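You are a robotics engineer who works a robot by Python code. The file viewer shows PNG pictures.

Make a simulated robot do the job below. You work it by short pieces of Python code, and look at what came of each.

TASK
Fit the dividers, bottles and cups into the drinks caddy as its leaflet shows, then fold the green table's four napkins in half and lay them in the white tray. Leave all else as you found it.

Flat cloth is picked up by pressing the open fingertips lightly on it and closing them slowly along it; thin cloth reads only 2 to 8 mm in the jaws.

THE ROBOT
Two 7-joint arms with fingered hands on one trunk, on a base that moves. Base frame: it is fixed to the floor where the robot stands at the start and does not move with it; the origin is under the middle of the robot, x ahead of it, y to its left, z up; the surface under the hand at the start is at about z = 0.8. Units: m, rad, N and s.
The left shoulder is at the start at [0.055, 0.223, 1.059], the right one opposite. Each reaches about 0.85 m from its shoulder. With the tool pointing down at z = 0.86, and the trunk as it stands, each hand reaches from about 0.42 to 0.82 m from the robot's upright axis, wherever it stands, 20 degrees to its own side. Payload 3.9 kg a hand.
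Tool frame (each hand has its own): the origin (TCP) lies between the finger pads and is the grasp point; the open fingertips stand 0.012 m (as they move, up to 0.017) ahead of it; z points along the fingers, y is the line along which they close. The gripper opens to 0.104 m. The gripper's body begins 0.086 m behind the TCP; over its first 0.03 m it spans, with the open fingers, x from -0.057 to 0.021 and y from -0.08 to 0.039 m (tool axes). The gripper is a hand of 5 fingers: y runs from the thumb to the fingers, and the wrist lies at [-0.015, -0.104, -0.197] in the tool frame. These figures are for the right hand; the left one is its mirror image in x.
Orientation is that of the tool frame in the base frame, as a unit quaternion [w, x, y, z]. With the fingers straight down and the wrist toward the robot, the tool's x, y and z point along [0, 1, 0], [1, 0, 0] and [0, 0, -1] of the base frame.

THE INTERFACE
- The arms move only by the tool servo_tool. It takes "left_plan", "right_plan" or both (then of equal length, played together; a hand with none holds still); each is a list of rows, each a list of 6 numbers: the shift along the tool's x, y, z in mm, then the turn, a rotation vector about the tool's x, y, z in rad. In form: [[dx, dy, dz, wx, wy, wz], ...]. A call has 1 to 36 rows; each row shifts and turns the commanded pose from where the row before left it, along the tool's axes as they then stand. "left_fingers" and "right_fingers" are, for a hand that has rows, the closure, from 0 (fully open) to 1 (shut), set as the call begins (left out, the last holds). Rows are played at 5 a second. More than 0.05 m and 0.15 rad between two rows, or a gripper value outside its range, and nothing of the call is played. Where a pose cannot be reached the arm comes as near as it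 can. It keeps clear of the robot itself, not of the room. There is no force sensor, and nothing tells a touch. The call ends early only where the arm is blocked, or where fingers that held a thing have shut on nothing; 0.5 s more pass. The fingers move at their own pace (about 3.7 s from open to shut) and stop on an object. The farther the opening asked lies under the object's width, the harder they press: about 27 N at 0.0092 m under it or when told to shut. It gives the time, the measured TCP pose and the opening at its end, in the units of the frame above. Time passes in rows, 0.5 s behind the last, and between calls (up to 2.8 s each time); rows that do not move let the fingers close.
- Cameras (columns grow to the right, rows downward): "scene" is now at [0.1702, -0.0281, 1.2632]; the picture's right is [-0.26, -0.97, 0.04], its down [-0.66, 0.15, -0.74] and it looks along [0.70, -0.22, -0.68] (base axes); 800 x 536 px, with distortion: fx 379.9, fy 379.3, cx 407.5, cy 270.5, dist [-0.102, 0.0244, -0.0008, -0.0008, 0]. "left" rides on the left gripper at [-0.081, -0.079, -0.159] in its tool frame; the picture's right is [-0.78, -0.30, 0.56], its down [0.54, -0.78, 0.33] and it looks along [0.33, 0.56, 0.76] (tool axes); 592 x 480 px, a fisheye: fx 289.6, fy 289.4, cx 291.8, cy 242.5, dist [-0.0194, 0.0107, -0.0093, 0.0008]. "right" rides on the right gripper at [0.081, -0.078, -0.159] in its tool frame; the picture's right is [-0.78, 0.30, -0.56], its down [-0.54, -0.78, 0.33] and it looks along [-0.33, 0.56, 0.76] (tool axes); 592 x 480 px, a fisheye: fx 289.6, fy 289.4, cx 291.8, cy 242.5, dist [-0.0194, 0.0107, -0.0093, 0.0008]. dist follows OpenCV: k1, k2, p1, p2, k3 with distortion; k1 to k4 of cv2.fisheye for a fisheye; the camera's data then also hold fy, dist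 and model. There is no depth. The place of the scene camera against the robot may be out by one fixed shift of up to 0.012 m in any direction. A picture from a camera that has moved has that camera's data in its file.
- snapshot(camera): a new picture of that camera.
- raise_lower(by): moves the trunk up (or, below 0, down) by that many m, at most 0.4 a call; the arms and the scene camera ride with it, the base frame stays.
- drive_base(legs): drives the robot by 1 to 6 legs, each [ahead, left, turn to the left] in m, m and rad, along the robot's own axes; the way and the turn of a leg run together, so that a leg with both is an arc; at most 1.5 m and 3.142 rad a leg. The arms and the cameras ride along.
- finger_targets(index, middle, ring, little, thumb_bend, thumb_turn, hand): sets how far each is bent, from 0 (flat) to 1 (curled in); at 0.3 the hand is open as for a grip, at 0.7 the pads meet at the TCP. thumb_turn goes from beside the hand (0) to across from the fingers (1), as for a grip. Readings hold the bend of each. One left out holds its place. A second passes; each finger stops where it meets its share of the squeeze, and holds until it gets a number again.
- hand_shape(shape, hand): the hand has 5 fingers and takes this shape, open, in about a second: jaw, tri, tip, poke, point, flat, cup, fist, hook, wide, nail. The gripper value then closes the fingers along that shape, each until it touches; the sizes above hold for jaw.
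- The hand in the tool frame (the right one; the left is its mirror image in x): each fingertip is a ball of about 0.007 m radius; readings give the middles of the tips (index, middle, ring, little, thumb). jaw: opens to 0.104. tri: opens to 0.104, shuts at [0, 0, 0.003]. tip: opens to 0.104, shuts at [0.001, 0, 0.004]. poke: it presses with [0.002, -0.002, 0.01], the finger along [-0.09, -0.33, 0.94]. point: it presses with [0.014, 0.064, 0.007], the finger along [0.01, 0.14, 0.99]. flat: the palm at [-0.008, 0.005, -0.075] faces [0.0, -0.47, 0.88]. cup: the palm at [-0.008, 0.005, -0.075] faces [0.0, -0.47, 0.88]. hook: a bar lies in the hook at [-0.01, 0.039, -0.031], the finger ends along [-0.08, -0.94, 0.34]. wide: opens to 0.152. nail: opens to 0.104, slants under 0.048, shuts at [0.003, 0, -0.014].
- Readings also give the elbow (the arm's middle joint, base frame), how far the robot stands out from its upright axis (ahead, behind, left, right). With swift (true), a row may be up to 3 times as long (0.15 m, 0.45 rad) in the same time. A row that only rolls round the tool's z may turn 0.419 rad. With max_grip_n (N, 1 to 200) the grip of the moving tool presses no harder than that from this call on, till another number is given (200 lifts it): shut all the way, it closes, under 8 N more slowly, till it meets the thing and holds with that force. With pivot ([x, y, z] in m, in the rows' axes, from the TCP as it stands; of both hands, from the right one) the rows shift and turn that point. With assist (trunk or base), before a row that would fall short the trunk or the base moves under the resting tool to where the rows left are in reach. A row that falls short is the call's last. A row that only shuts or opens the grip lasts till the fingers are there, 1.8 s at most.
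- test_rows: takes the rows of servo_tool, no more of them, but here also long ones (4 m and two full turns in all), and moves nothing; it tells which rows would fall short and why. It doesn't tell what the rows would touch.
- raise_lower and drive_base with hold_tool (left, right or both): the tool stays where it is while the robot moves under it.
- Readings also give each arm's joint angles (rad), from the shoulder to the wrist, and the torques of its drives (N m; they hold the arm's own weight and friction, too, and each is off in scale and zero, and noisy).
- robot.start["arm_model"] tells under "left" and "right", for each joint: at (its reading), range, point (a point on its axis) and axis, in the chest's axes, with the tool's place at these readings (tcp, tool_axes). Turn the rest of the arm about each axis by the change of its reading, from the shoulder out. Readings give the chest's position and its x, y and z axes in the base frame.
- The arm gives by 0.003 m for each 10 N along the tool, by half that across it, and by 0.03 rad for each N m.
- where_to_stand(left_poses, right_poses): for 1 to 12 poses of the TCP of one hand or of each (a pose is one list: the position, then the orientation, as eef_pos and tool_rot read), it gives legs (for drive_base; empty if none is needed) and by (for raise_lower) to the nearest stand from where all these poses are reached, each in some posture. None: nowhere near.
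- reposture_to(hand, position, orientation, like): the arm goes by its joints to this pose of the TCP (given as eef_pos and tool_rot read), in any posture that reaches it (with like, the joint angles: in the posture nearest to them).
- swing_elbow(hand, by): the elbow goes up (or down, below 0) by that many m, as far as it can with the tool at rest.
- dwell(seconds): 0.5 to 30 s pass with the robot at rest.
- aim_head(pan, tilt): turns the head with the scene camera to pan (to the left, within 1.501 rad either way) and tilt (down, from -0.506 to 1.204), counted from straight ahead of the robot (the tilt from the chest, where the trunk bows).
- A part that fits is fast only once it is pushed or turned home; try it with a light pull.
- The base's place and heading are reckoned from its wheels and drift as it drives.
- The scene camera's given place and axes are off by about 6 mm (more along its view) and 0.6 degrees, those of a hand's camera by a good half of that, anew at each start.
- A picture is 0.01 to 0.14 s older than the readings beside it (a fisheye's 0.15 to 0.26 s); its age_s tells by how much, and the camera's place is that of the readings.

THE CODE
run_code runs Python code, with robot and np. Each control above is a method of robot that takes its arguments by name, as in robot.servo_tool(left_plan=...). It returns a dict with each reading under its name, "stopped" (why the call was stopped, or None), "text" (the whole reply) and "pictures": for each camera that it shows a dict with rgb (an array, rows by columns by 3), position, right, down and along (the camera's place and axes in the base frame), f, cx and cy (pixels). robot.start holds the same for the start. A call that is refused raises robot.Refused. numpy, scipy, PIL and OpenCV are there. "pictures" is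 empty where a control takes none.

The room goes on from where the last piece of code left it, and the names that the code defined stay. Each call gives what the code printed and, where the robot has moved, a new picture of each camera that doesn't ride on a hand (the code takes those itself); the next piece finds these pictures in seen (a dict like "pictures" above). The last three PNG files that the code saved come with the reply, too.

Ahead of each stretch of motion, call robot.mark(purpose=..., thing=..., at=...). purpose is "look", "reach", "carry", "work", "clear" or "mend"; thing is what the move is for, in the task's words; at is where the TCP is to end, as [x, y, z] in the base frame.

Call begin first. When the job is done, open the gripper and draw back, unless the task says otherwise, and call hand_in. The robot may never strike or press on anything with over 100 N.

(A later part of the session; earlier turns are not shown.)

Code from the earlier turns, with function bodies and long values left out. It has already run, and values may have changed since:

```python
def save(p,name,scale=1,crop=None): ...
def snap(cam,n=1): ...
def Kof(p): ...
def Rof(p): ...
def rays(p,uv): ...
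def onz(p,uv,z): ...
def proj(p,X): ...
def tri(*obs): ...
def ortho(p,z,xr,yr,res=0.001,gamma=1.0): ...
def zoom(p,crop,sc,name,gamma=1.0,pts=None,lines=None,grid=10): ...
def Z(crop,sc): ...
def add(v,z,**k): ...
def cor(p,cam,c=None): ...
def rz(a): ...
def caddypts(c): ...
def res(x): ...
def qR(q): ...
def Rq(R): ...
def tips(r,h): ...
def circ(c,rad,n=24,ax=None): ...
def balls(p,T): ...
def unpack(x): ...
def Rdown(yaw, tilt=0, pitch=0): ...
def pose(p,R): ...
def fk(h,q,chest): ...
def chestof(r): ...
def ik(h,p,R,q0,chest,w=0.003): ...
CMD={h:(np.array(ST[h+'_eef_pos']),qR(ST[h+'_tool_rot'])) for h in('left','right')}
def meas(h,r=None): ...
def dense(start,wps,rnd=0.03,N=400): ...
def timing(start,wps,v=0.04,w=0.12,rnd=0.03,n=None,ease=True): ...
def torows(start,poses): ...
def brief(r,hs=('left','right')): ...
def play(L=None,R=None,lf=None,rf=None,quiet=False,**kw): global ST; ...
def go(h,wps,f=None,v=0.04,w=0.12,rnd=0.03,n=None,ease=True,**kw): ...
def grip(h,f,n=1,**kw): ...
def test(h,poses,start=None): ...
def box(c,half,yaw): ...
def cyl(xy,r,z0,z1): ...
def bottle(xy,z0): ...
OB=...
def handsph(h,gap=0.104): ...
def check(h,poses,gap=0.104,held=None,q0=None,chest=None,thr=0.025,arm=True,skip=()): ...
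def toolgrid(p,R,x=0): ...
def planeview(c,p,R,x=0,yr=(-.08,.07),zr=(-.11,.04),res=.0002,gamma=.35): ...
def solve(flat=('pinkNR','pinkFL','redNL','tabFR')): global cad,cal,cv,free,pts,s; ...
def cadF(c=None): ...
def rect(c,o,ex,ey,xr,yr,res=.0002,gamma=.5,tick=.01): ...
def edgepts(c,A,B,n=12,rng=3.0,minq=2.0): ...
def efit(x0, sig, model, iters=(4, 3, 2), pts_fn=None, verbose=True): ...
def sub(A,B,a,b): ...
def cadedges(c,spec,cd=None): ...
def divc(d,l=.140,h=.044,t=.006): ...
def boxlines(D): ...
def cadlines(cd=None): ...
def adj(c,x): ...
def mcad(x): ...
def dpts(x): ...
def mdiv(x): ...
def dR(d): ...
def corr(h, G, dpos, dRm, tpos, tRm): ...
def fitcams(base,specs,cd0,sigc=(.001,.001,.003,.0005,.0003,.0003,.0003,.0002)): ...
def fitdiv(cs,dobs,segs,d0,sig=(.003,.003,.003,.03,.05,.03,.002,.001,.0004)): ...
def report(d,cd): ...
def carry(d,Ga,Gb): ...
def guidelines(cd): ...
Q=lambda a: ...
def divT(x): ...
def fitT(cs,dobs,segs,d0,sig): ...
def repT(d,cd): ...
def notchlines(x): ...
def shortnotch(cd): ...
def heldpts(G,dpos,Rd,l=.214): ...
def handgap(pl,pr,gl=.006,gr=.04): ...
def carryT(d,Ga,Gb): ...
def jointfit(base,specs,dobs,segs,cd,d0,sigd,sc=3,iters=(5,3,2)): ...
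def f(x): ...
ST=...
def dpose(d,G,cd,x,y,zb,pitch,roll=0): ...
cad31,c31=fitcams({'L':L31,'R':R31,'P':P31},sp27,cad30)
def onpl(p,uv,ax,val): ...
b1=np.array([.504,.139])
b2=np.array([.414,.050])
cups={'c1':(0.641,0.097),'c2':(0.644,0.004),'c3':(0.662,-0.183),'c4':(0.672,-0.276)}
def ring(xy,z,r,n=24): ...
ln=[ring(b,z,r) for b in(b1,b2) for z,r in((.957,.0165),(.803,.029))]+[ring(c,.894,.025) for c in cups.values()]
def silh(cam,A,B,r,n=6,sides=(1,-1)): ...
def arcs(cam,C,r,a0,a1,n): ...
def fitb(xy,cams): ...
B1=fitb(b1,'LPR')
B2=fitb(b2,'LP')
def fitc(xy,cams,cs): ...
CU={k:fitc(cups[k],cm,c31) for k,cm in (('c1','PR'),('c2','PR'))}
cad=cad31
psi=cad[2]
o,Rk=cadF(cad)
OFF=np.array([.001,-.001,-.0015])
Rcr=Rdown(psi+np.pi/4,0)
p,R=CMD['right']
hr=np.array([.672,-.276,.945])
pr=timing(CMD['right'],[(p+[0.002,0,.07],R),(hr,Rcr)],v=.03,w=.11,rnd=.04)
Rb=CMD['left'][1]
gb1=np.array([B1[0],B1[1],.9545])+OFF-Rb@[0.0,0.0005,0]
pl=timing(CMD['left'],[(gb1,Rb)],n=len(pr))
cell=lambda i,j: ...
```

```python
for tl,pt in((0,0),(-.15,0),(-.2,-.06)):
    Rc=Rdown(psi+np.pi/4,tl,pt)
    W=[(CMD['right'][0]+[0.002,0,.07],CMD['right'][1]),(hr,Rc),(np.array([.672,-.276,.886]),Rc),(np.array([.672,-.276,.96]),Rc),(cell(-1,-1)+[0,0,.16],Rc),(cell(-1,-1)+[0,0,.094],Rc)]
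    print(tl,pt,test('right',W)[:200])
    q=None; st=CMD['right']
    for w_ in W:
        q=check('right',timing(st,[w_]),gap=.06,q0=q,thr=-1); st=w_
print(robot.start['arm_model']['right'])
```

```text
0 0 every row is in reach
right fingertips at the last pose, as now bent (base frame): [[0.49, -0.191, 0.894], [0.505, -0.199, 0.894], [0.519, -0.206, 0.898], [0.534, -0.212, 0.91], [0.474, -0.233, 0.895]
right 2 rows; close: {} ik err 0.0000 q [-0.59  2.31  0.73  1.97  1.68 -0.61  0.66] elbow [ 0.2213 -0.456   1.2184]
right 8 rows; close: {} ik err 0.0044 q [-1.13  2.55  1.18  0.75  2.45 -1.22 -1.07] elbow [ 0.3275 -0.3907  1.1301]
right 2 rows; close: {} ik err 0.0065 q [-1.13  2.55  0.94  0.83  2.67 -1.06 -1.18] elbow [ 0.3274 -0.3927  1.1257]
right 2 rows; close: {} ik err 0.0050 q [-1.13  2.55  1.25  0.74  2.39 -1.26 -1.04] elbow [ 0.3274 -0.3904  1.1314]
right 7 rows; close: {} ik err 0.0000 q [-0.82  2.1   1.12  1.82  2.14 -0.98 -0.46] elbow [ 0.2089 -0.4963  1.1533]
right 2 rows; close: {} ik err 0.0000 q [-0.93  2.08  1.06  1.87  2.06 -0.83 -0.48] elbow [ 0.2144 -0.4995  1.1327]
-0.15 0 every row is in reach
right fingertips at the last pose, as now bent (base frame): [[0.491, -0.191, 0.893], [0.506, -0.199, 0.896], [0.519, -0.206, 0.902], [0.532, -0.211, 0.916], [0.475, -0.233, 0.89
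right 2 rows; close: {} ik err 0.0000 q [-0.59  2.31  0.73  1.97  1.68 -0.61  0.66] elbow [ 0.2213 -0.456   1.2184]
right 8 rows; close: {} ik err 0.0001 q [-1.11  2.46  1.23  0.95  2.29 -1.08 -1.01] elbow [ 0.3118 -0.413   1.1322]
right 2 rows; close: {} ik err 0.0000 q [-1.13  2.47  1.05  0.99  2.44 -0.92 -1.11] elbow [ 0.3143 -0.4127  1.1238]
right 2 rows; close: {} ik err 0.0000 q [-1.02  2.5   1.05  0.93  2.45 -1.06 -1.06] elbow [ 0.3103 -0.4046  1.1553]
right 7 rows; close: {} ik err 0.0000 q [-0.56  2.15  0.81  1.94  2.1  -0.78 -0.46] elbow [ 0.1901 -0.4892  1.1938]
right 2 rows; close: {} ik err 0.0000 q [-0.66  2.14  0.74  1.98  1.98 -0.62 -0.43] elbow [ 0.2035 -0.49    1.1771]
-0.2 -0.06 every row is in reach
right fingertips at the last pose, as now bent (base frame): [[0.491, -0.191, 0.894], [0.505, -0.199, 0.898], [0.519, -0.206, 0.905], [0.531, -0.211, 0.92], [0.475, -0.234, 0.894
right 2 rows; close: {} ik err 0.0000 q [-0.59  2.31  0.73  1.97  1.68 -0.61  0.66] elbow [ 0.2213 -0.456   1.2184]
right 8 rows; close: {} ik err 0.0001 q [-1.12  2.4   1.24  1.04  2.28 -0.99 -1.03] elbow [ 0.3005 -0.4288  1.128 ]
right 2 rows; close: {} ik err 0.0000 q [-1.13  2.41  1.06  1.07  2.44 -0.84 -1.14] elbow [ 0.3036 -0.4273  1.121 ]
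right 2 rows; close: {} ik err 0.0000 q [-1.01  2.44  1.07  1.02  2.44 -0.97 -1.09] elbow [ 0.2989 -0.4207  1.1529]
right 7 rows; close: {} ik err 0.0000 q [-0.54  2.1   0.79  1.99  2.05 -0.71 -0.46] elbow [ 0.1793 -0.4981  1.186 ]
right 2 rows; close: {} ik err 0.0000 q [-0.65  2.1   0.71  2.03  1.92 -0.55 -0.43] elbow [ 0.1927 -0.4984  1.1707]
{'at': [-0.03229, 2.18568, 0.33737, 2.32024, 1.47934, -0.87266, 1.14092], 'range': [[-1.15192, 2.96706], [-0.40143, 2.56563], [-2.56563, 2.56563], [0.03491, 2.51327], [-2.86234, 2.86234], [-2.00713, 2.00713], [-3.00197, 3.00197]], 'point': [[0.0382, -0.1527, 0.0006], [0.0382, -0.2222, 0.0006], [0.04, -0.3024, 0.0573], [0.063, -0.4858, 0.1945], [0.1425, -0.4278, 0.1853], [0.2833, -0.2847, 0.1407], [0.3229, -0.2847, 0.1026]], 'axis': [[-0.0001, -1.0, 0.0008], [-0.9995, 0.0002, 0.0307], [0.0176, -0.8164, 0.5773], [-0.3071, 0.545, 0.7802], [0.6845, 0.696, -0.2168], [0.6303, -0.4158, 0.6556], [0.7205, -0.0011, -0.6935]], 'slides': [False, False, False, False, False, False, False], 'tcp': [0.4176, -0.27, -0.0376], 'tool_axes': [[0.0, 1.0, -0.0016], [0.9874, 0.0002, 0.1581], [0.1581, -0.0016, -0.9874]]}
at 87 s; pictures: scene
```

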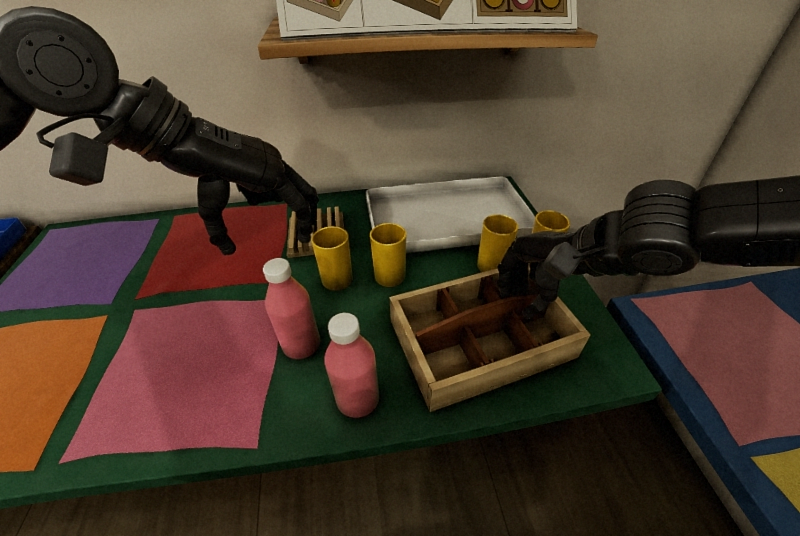

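```python
Rc4=Rdown(.7,-.08)
p,R=CMD['right']
pr=timing(CMD['right'],[(p+[0.002,0,.07],R),(hr,Rc4)],v=.03,w=.11,rnd=.04)
pl=timing(CMD['left'],[(gb1,Rb)],n=len(pr))
print(handgap((cell(1,0)+[0,0,.162],Rb),(hr,Rc4),.04,.104),handgap((cell(1,0)+[0,0,.25],Rb),(hr,Rc4),.03,.104))
robot.mark(purpose='reach',thing='first bottle',at=[float(x) for x in gb1])
play(L=pl,R=pr,lf=.52,max_grip_n=14)
grip('left',1.0,max_grip_n=14)
print(ST['left_fingertips'])
```

```text
(np.float64(0.0892), 'palm', 'cam') (np.float64(0.0543), 'fing', 'cam')
left pos [0.5042 0.1414 0.9545] err mm [-0.9  1.7  1.5] rot err [ 0.001  0.001 -0.   ] gap 0.0495 elbow [0.27, 0.466, 1.106] 
   q [1.943, 0.894, -1.553, 1.805, 1.888, -1.082, -0.403] tq [14.78, -1.7, 5.59, -1.06, 0.08, 0.54, -0.14]
right pos [ 0.6706 -0.2757  0.9468] err mm [-1.4  0.3  1.8] rot err [-0.005  0.003 -0.006] gap 0.0293 elbow [0.296, -0.421, 1.161] 
   q [-0.976, 2.44, 1.035, 1.134, 2.171, -0.88, -0.471] tq [17.01, 3.44, 6.44, -2.88, 0.17, 0.8, 0.03]
left pos [0.5042 0.141  0.9547] err mm [-0.9  1.3  1.7] rot err [ 0.001  0.001 -0.002] gap 0.0233 elbow [0.27, 0.466, 1.106] 
   q [1.943, 0.894, -1.553, 1.805, 1.888, -1.082, -0.403] tq [15.05, -1.12, 5.1, -0.71, -0.06, 0.5, -0.1]
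[[-0.0094, 0.0181, 0.0045], [0.0083, 0.0186, 0.0036], [0.0253, -0.0067, -0.061], [0.0358, -0.0079, -0.0658], [0.0002, -0.0213, 0.0029]]
at 92 s; pictures: scene
```

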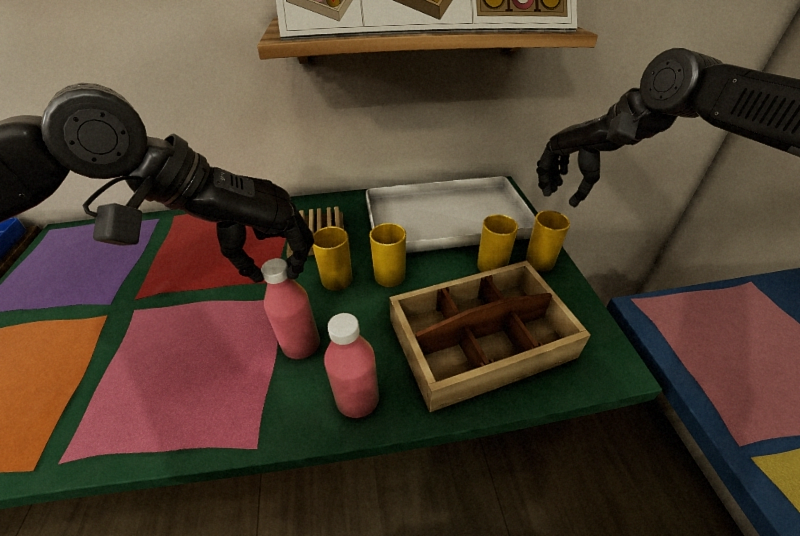

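```python
L32=cor(snap('left',3),'left');R32=cor(snap('right',3),'right');P32=cor(snap('scene',3),'scene')
ln=[ring(B1,z,r) for z,r in((.9585,.016),(.803,.029))]
zoom(L32,(220,200,440,400),5,'L.png',.6,lines=ln,pts=tips(ST,'left'))
zoom(P32,(220,220,340,370),7,'P.png',.6,lines=ln,pts=tips(ST,'left'))
save(R32,'R.png',2)
```

```text
at 92 s; pictures: L.png, P.png, R.png
```

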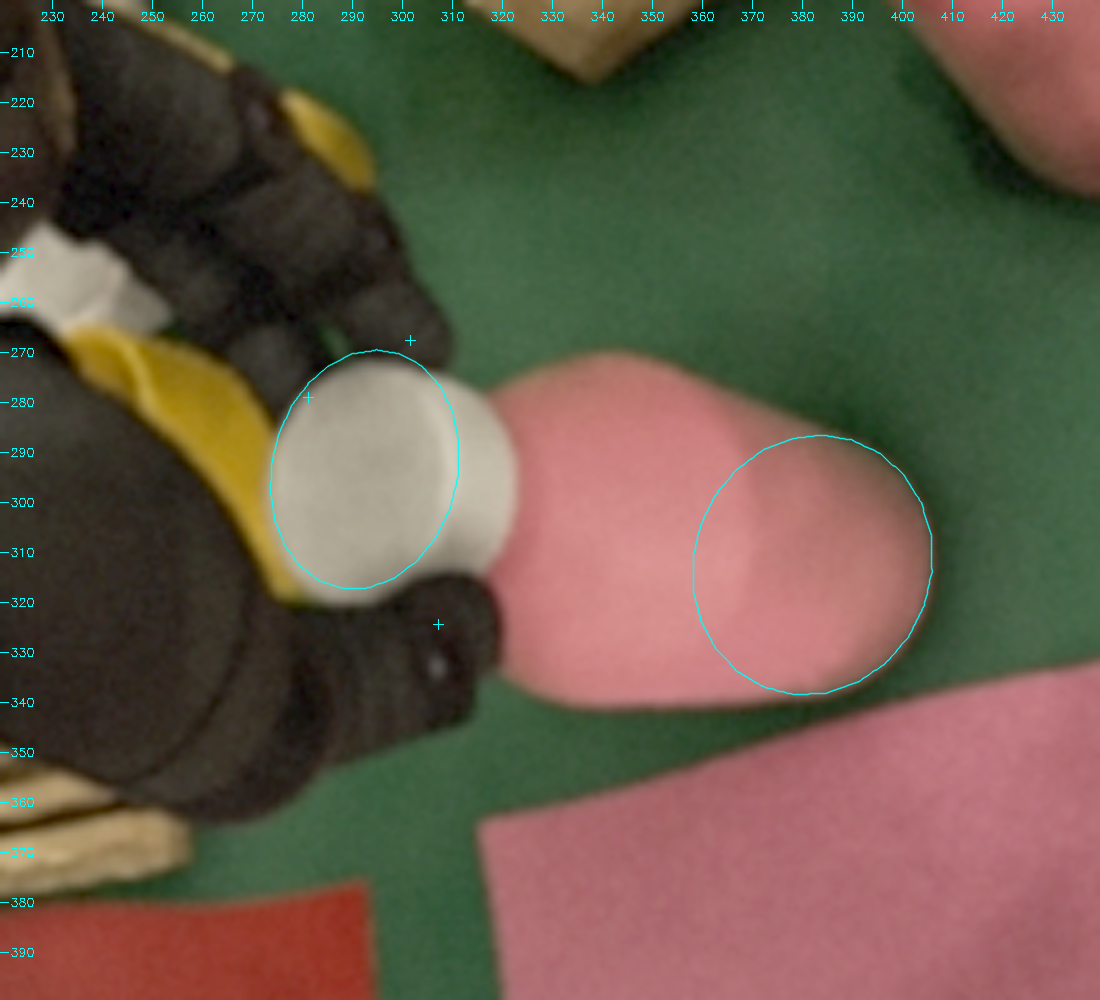

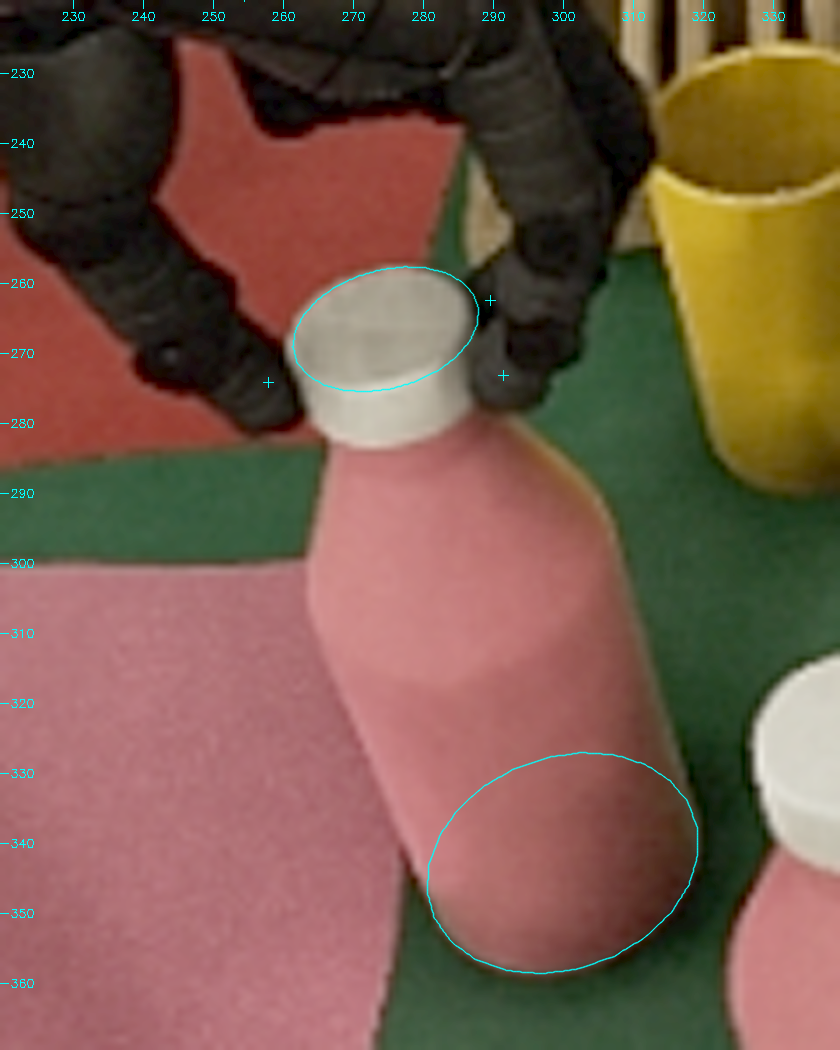

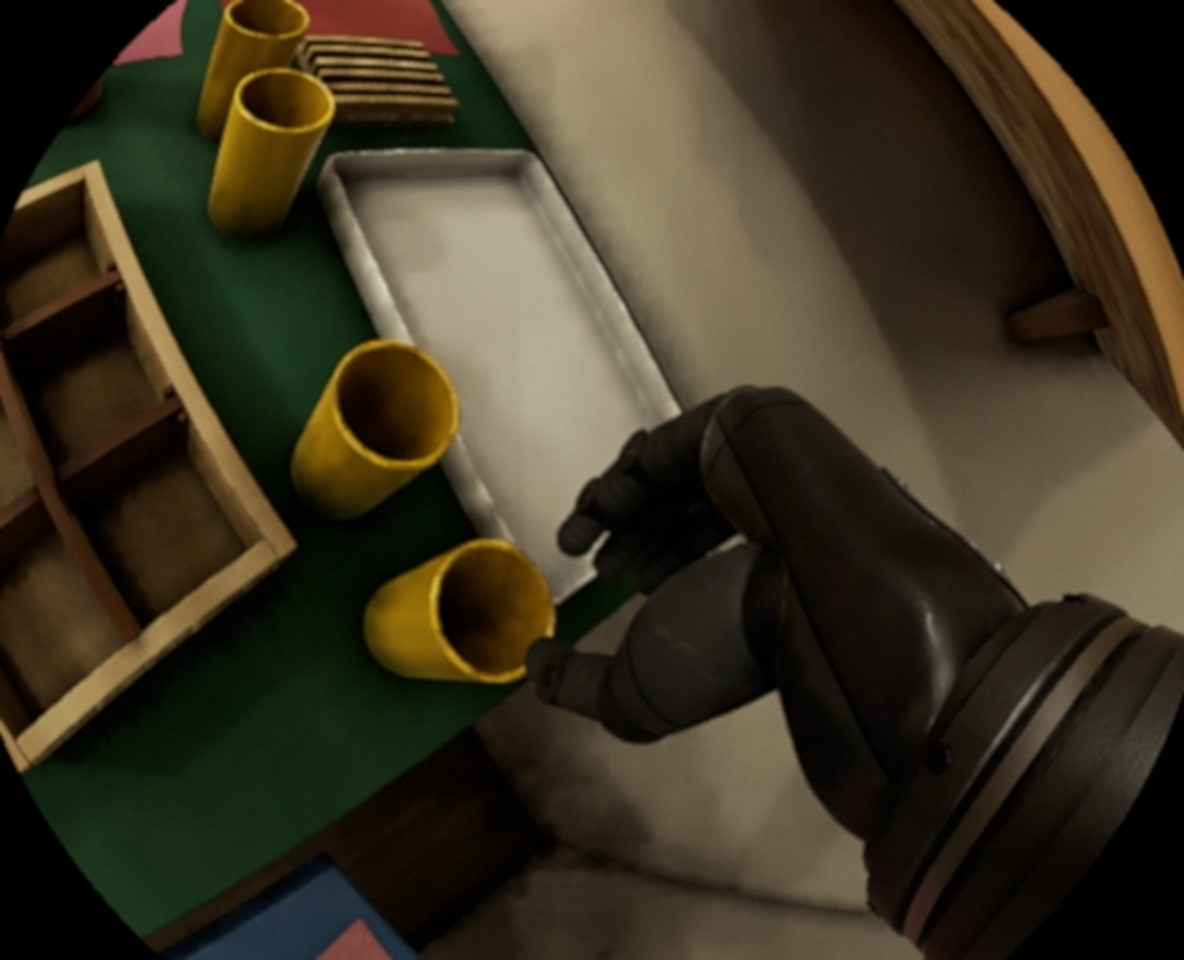

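```python
cs32={'P':P32,'R':R32}
for k in('c3','c4'): CU[k]=fitc(cups[k],'PR',cs32)
print(CU)
p,R=CMD['left']; Gb=meas('left')
dxy=cell(1,0)[:2]-(B1[:2]+[0,.001])
t1=p+[dxy[0],dxy[1],.087]
ps=timing(CMD['left'],[(p+[0,0,.05],R),(p+[dxy[0]*.3,dxy[1]*.3,.09],R),(t1,R)],v=.026,rnd=.03)
held=(np.array([R.T@[0,0,-z] for z in(.06,.09,.122)]),.03)
check('left',ps,gap=.03,held=held,skip=('b1','table'))
robot.mark(purpose='carry',thing='first bottle',at=[float(x) for x in t1])
play(L=ps)
```

```text
n 41 rms 1.15
n 39 rms 1.1
{'c1': array([0.6394, 0.0972, 0.0284, 0.8955]), 'c2': array([0.6429, 0.0046, 0.0282, 0.8961]), 'c3': array([ 0.6616, -0.1821,  0.0284,  0.8931]), 'c4': array([ 0.6718, -0.2756,  0.0287,  0.8933])}
left 15 rows; close: {('arch', 'held'): (0.0193, 14)} ik err 0.0000 q [ 2.09  0.11 -1.54  1.22  1.88 -1.1  -0.15] elbow [0.3616 0.2383 1.1767]
left pos [ 0.5334 -0.1213  1.042 ] err mm [-1.9  1.5  2. ] rot err [ 0.003  0.001 -0.   ] gap 0.0227 elbow [0.358, 0.243, 1.182] 
   q [2.108, 0.12, -1.552, 1.246, 1.895, -1.096, -0.14] tq [18.95, 2.55, 6.0, -2.36, -0.2, 0.89, -0.14]
at 96 s; pictures: scene
```

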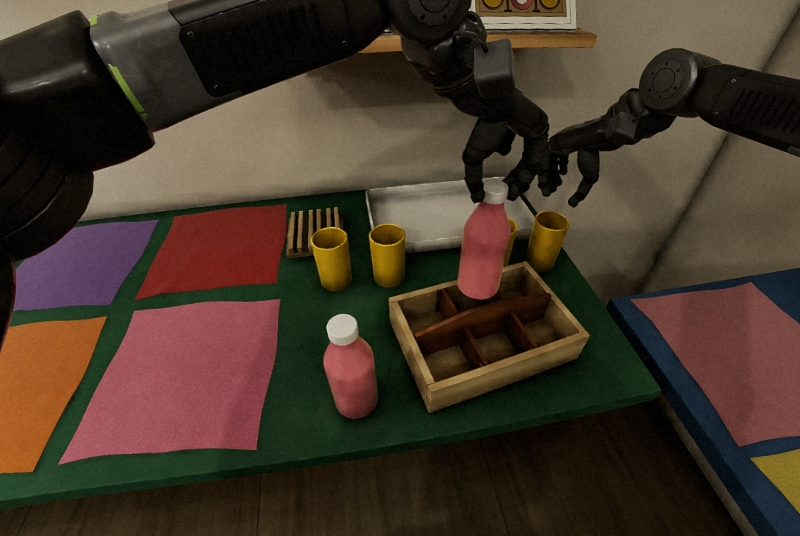

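```python
def snaps(n=3): return {k:cor(snap(c,n),c) for k,c in (('L','left'),('R','right'),('P','scene'))}
S=snaps()
def axis(x): 
    a=np.array([x[3],x[4],1.]); return np.array(x[:3]),a/np.linalg.norm(a)
def cyllines(x,r,H,cam):
    A,a=axis(x); return [[s[1],s[2]] for s in silh(cam,A,A+a*H,r)]+[circ(A,r,ax=a+[1e-4,0,0]) ]
def fitcyl(S,x0,r,h0,h1,cams,sig=(.004,.004,.001,.04,.04),top=None):
    def m(x):
        A,a=axis(x); out=[]
        for k,sd in cams: out+=silh(S[k],A+a*h0,A+a*h1,r,8,sd)
        return out
    pf=None
    if top is not None: pf=lambda x:((axis(x)[0]+axis(x)[1]*top[1])-top[0])[:2]/.001
    x,sd=efit(x0,sig,m,(5,3,2),pf); print('bottom(caddy mm)',np.round((x[:3]-o)@Rk*1000,1),'tilt',np.round(x[3:5],3),'sd',sd); return x
G=meas('left'); capc=tips(ST,'left'); capc=((capc[0]+capc[1])/2*.52+capc[4]*.48)
x0=np.r_[capc[:2],.8025+G[0][2]-Gb[0][2],0,0]
xb=fitcyl(S,x0,.029,.01,.095,[('L',(1,-1)),('P',(1,-1))],top=(capc,.149))
for k,cr,sc in(('L',(230,200,480,420),5),('R',(0,60,200,330),5),('P',(420,160,600,360),6)):
    zoom(S[k],cr,sc,k+'.png',.6,lines=cyllines(xb,.029,.1,S[k])+cadlines(cad))
```

```text
n 32 rms 1.37
bottom(caddy mm) [33.9  2.5 87.2] tilt [ 0.014 -0.001] sd [0.0007 0.0004 0.001  0.0094 0.0049]
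at 96 s; pictures: L.png, R.png, P.png
```

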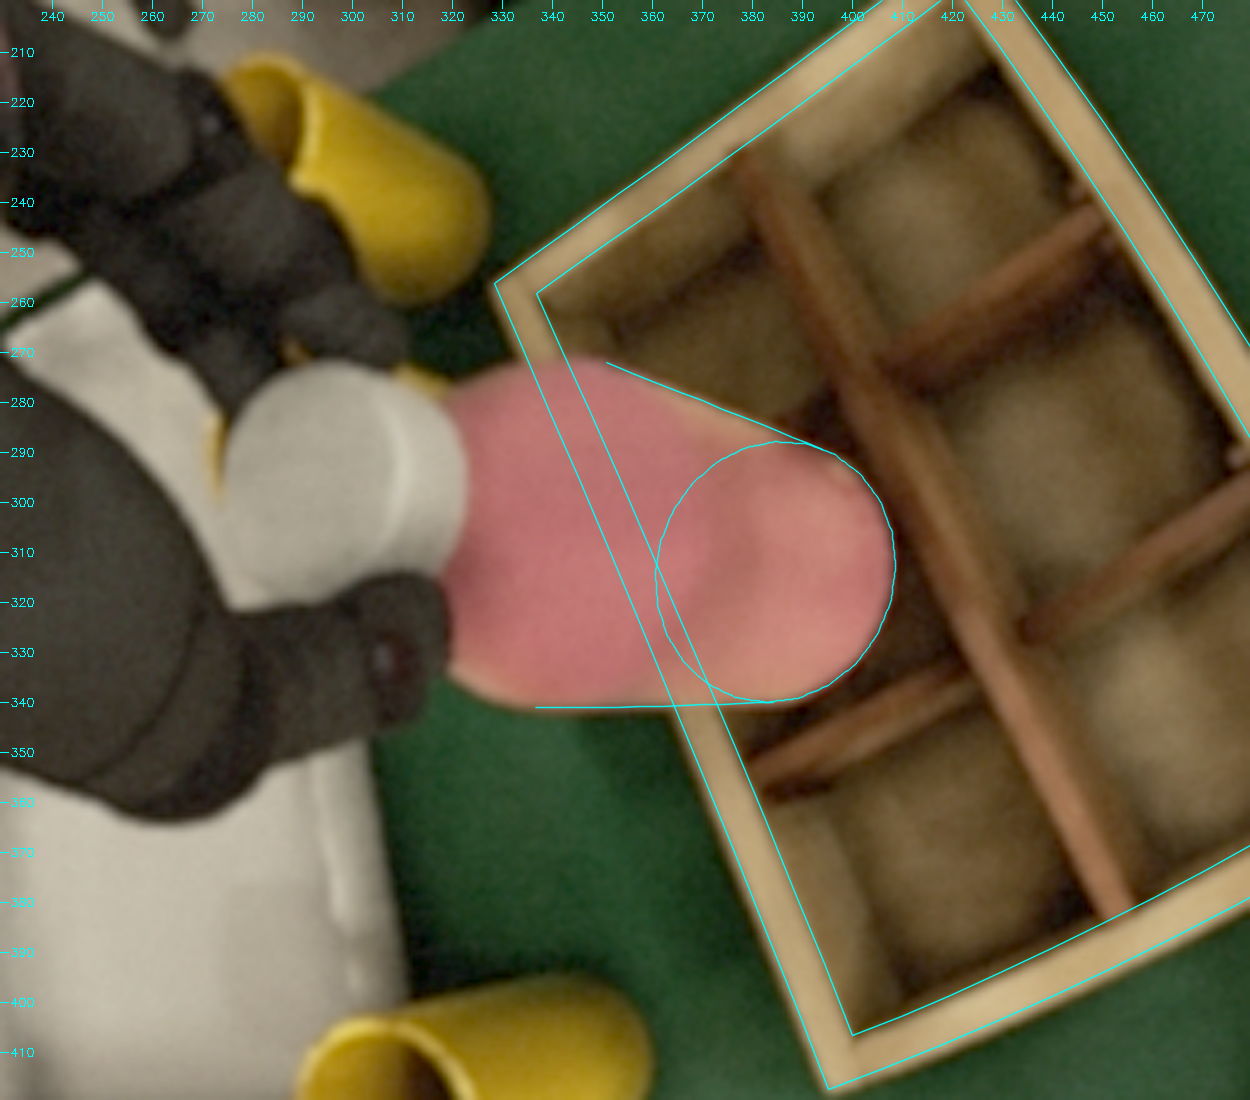

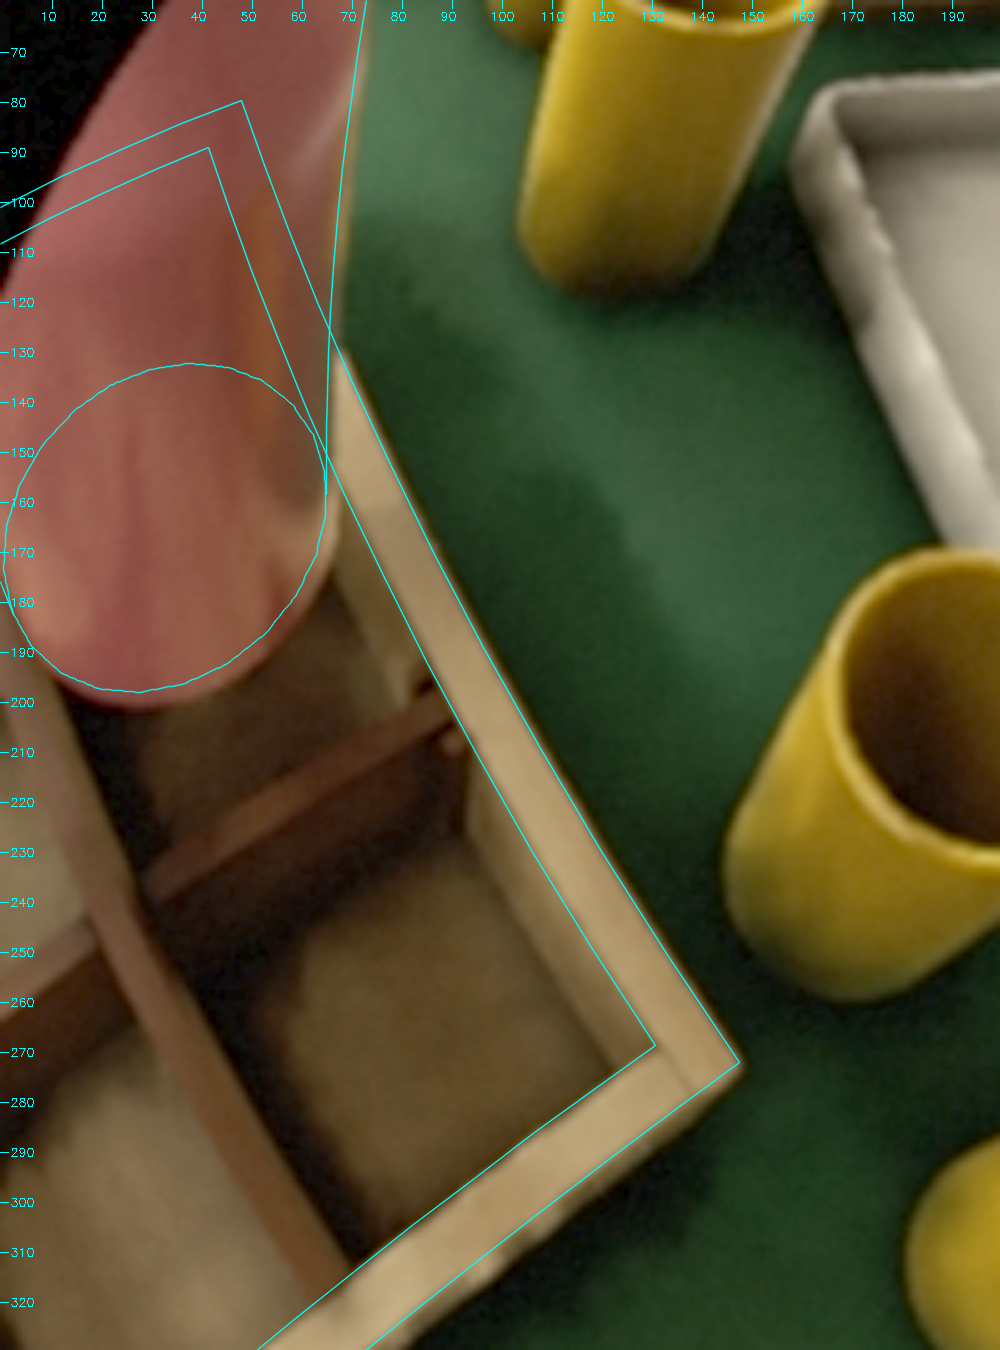

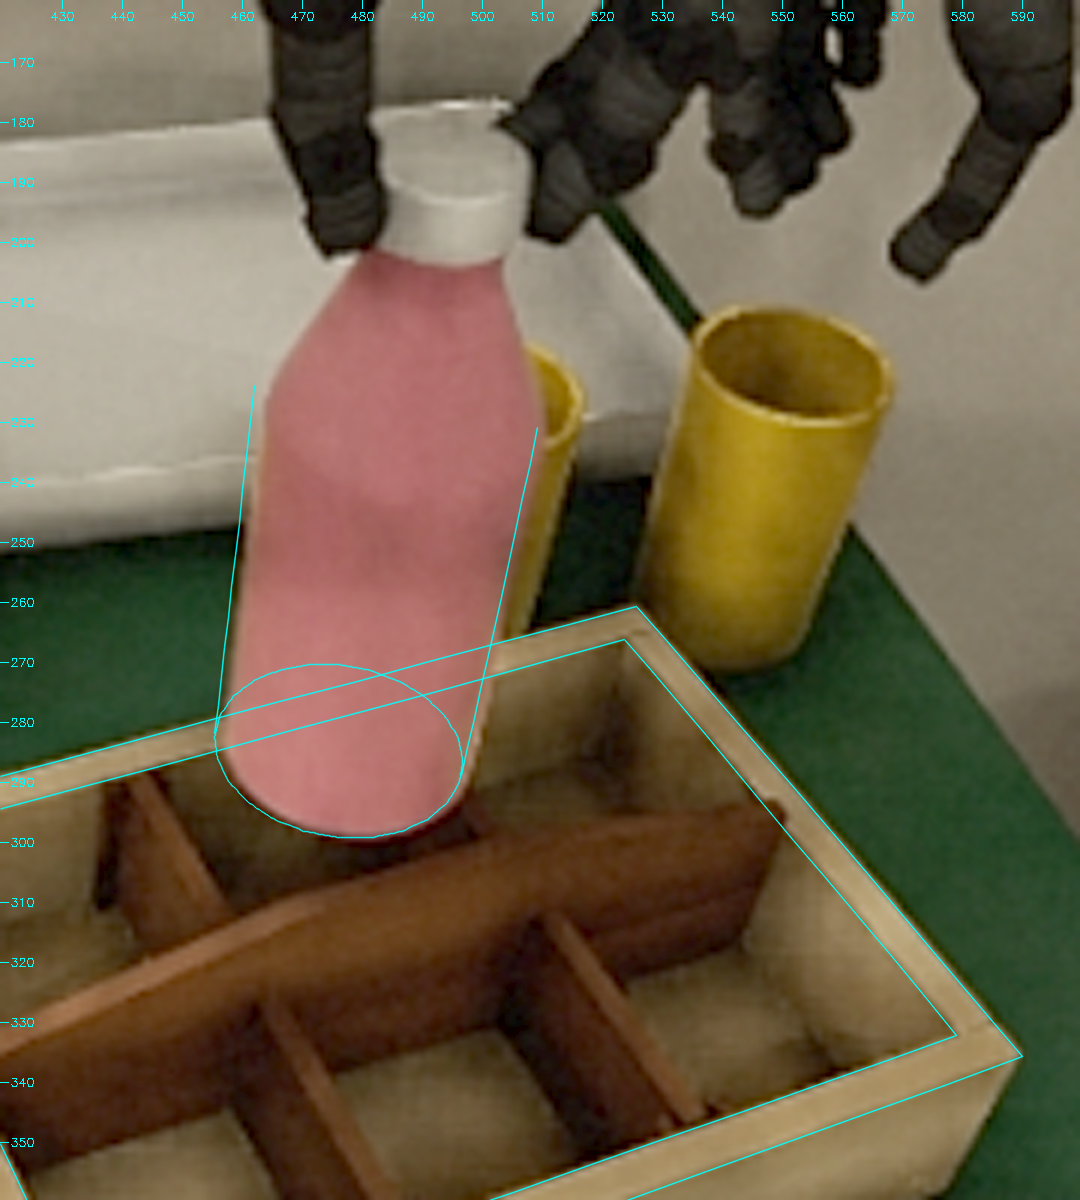

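```python
p,R=CMD['left']; dl=Rk@[.0027,-.0018,0]
t2=p+dl+[0,0,-.0772]
ps=[(p+dl*.7+[0,0,-.002],R),(p+dl+[0,0,-.007],R)]+[(p+dl+[0,0,-z],R) for z in(.017,.029,.042,.056,.067,.074,.0772)]
robot.mark(purpose='carry',thing='first bottle',at=[float(x) for x in t2])
play(L=ps); print(ST['left_fingertips'])
```

```text
left pos [ 0.5362 -0.1224  0.9665] err mm [-2.2  1.3  3.7] rot err [ 0.003 -0.001 -0.   ] gap 0.0227 elbow [0.369, 0.251, 1.149] 
   q [2.005, 0.147, -1.635, 1.346, 1.798, -0.958, -0.093] tq [17.19, 1.04, 4.35, -1.61, -0.29, 0.38, -0.22]
[[-0.0079, 0.0181, 0.0042], [0.008, 0.0178, 0.0038], [0.025, -0.0052, -0.0664], [0.0376, -0.0046, -0.0709], [0.0002, -0.0213, 0.0029]]
at 98 s; pictures: scene
```

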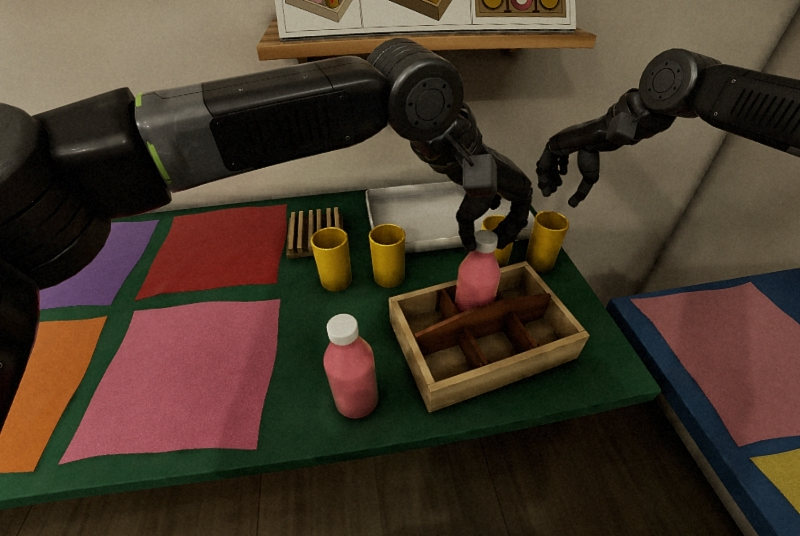

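```python
OB['b1']=bottle(cell(1,0)[:2],.8135)
p,R=CMD['left']
gb2=np.array([B2[0],B2[1],.9545])+np.array([.001,-.0016,-.0015])-Rb@[0.0,-0.001,0]
ps=timing(CMD['left'],[(p+[0,0,.045],R),(gb2+[0,0,.05],R),(gb2,R)],v=.03,rnd=.03)
check('left',ps,gap=.052); print(test('left',ps)[:150])
robot.mark(purpose='clear',thing='first bottle',at=[float(x) for x in p+[0,0,.045]])
grip('left',.5,max_grip_n=14)
robot.mark(purpose='reach',thing='second bottle',at=[float(x) for x in gb2])
play(L=ps)
```

```text
left 12 rows; close: {('b1', 'fing'): (0.0116, 0), ('b1', 'thumb'): (0.0048, 0), ('b2', 'fing'): (0.0112, 11), ('b2', 'thumb'): (0.0052, 11)} ik err 0.0000 q [ 2.07  0.77 -1.65  2.12  1.71 -0.94  0.09] elbow [0.2898 0.4367 1.1425]
every row is in reach
left fingertips at the last pose, as now bent (base frame): [[0.41, 0.031, 0.95], [0.425, 0.035, 0.952], [0.428, 0.06, 1.023], [
left pos [ 0.5365 -0.1223  0.9643] err mm [-1.9  1.4  1.5] rot err [ 0.003  0.001 -0.   ] gap 0.051 elbow [0.369, 0.251, 1.148] 
   q [2.004, 0.147, -1.637, 1.347, 1.796, -0.958, -0.091] tq [18.54, 1.51, 5.18, -1.4, -0.22, 0.7, -0.17]
left pos [0.4125 0.0502 0.9554] err mm [-0.6  1.8  2.4] rot err [ 0.001  0.001 -0.   ] gap 0.051 elbow [0.287, 0.439, 1.144] 
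   q [2.079, 0.778, -1.644, 2.126, 1.721, -0.953, 0.089] tq [13.38, -2.01, 4.89, -1.95, -0.26, 0.59, -0.16]
at 104 s; pictures: scene
```

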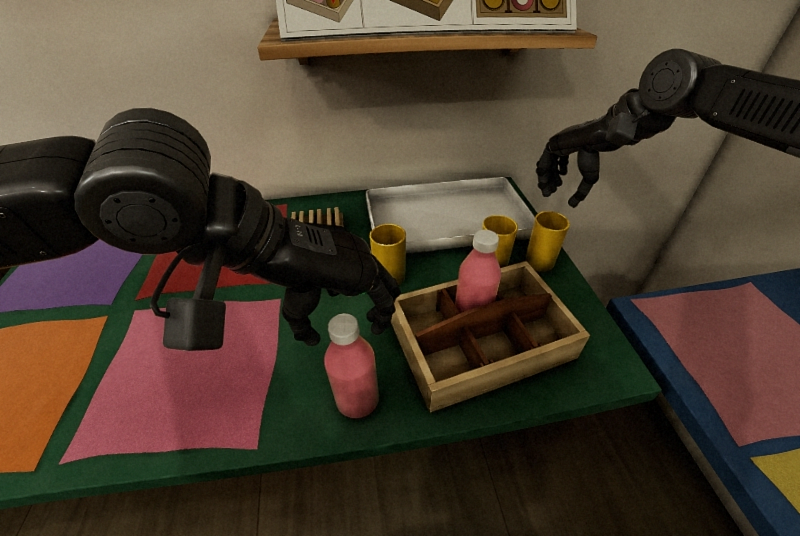

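```python
S=snaps(2)
ln=[ring(B2,z,r) for z,r in((.9585,.016),(.803,.029))]+[ring(cell(1,0),.9695,.016)]
zoom(S['L'],(200,60,480,400),3,'L.png',.6,lines=ln,pts=tips(ST,'left'))
zoom(S['P'],(260,200,600,430),4,'P.png',.6,lines=ln,pts=tips(ST,'left'))
```

```text
at 104 s; pictures: L.png, P.png
```

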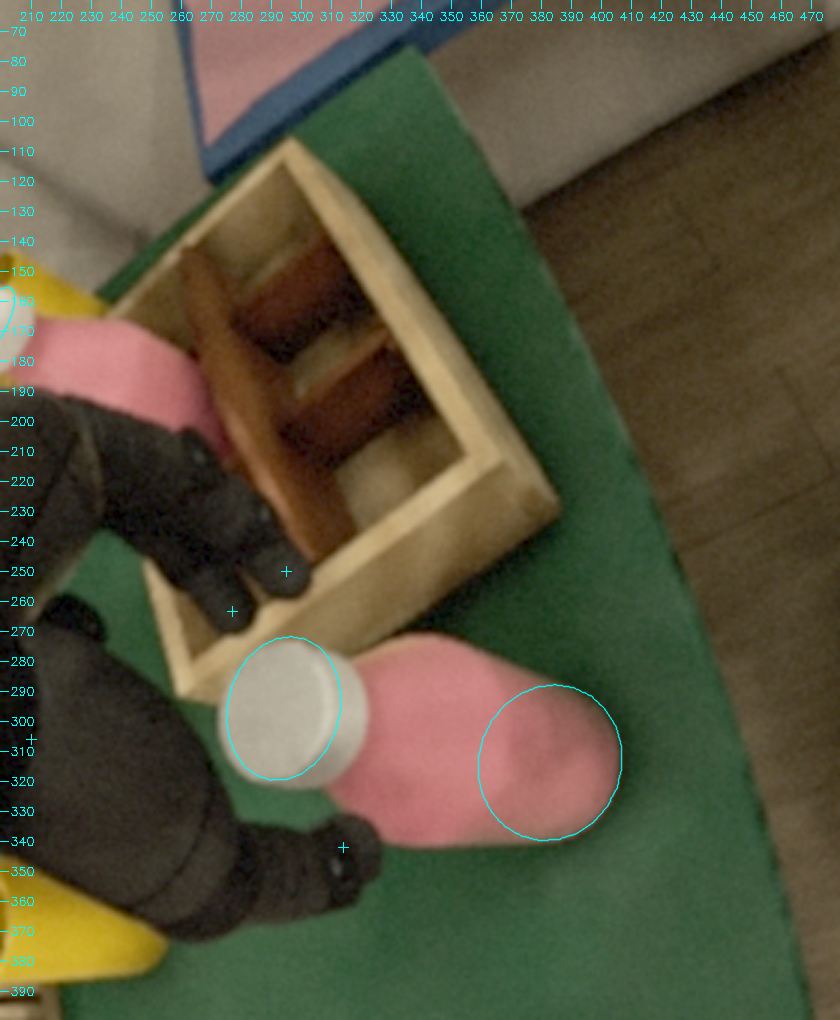

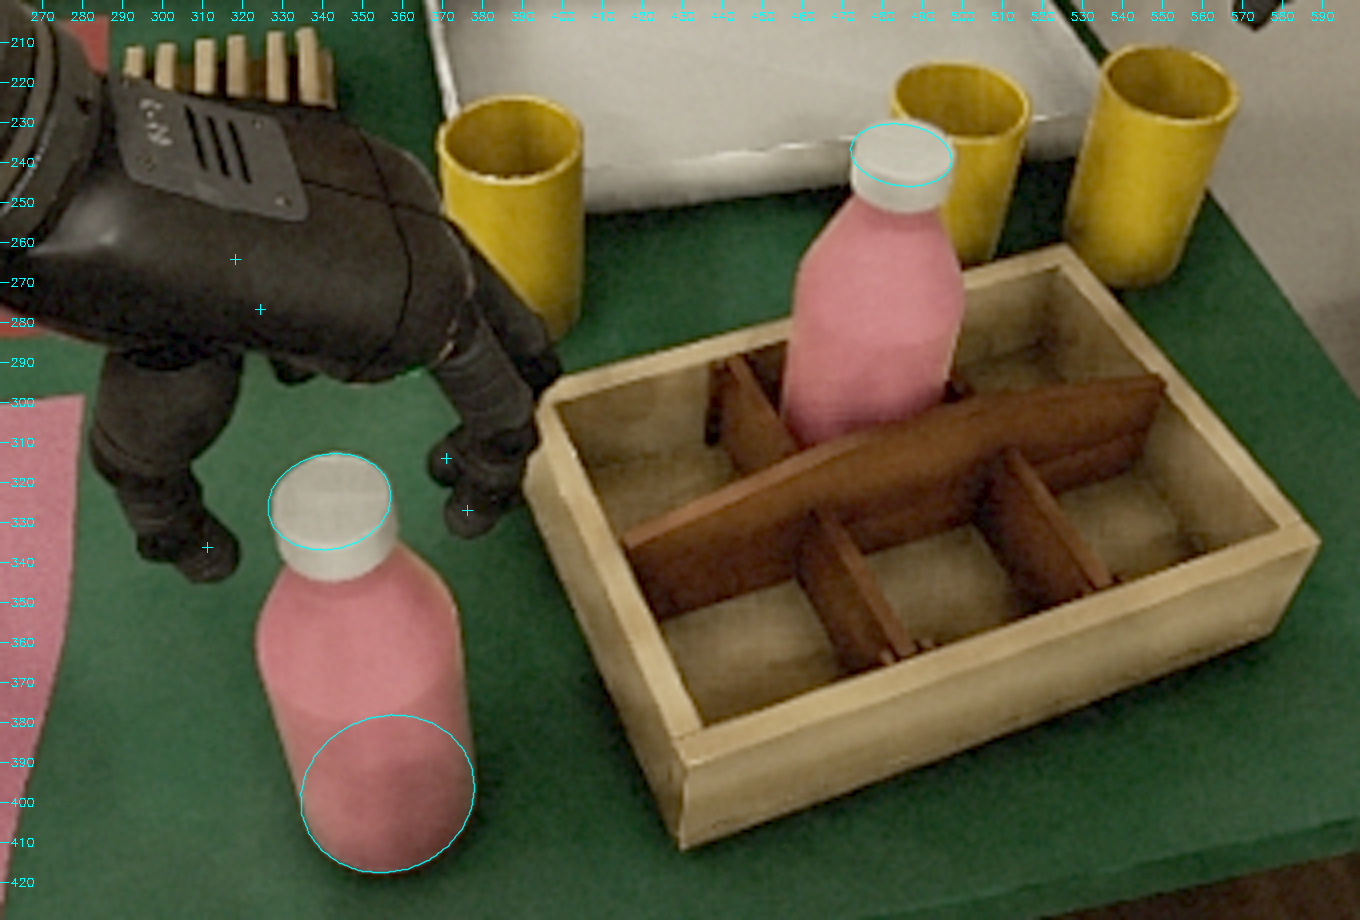

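```python
grip('left',1.0,max_grip_n=14); print(ST['left_fingertips'])
p,R=CMD['left']; Gb=meas('left')
dxy=cell(-1,0)[:2]-B2[:2]+np.array([.002,-.0005])
t1=p+[dxy[0],dxy[1],.087]
ps=timing(CMD['left'],[(p+[0,0,.05],R),(p+[dxy[0]*.3,dxy[1]*.3,.09],R),(t1,R)],v=.026,rnd=.03)
check('left',ps,gap=.03,held=held,skip=('b2','table'))
robot.mark(purpose='carry',thing='second bottle',at=[float(x) for x in t1])
play(L=ps)
```

```text
left pos [0.4124 0.0502 0.9551] err mm [-0.7  1.8  2.1] rot err [ 0.001  0.001 -0.   ] gap 0.0233 elbow [0.287, 0.439, 1.1429] 
   q [2.079, 0.778, -1.644, 2.128, 1.719, -0.953, 0.089] tq [14.22, -0.84, 5.13, -1.66, -0.32, 0.6, -0.12]
[[-0.0085, 0.0156, 0.0034], [0.0091, 0.0171, 0.0041], [0.025, -0.007, -0.06], [0.0367, -0.0075, -0.0679], [-0.0002, -0.0231, 0.0032]]
left 12 rows; close: {('arch', 'held'): (0.0172, 7), ('b1', 'held'): (0.0106, 10)} ik err 0.0000 q [ 2.17  0.12 -1.57  1.46  1.84 -1.03  0.1 ] elbow [0.3513 0.2419 1.2003]
left pos [ 0.4653 -0.1448  1.041 ] err mm [-1.8  1.5  1. ] rot err [ 0.001  0.001 -0.   ] gap 0.0213 elbow [0.348, 0.246, 1.204] 
   q [2.19, 0.129, -1.578, 1.478, 1.857, -1.03, 0.105] tq [18.02, 3.27, 5.9, -3.04, -0.33, 0.93, -0.15]
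at 109 s; pictures: scene
```

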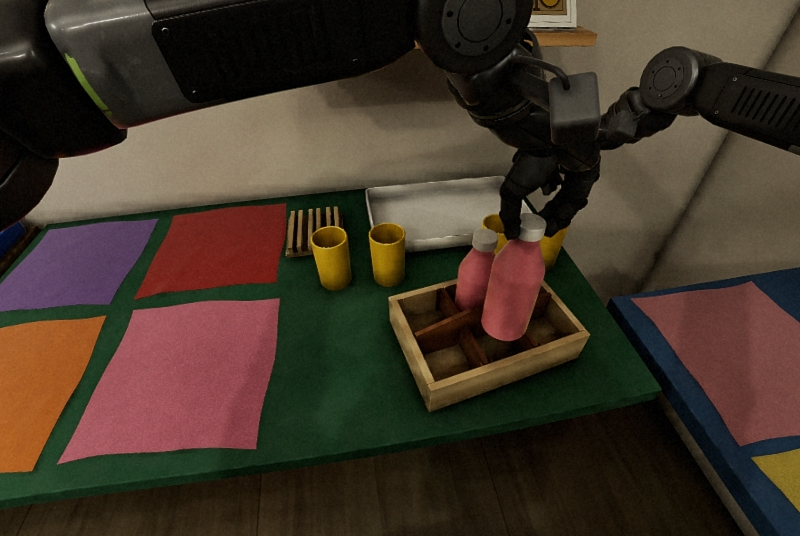

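```python
S=snaps()
G=meas('left'); capc=tips(ST,'left'); capc=((capc[0]+capc[1])/2*.52+capc[4]*.48)
x0=np.r_[capc[:2],.8025+G[0][2]-Gb[0][2],0,0]
xb=fitcyl(S,x0,.029,.01,.095,[('L',(1,-1)),('P',(1,-1))],top=(capc,.149))
for k,cr,sc in(('L',(230,200,480,420),5),('P',(420,200,620,420),5)):
    zoom(S[k],cr,sc,k+'.png',.6,lines=cyllines(xb,.029,.1,S[k])+cadlines(cad))
```

```text
n 34 rms 1.35
bottom(caddy mm) [-39.5   2.5  85.8] tilt [ 0.027 -0.004] sd [0.0007 0.0003 0.001  0.0088 0.0046]
at 109 s; pictures: L.png, P.png
```

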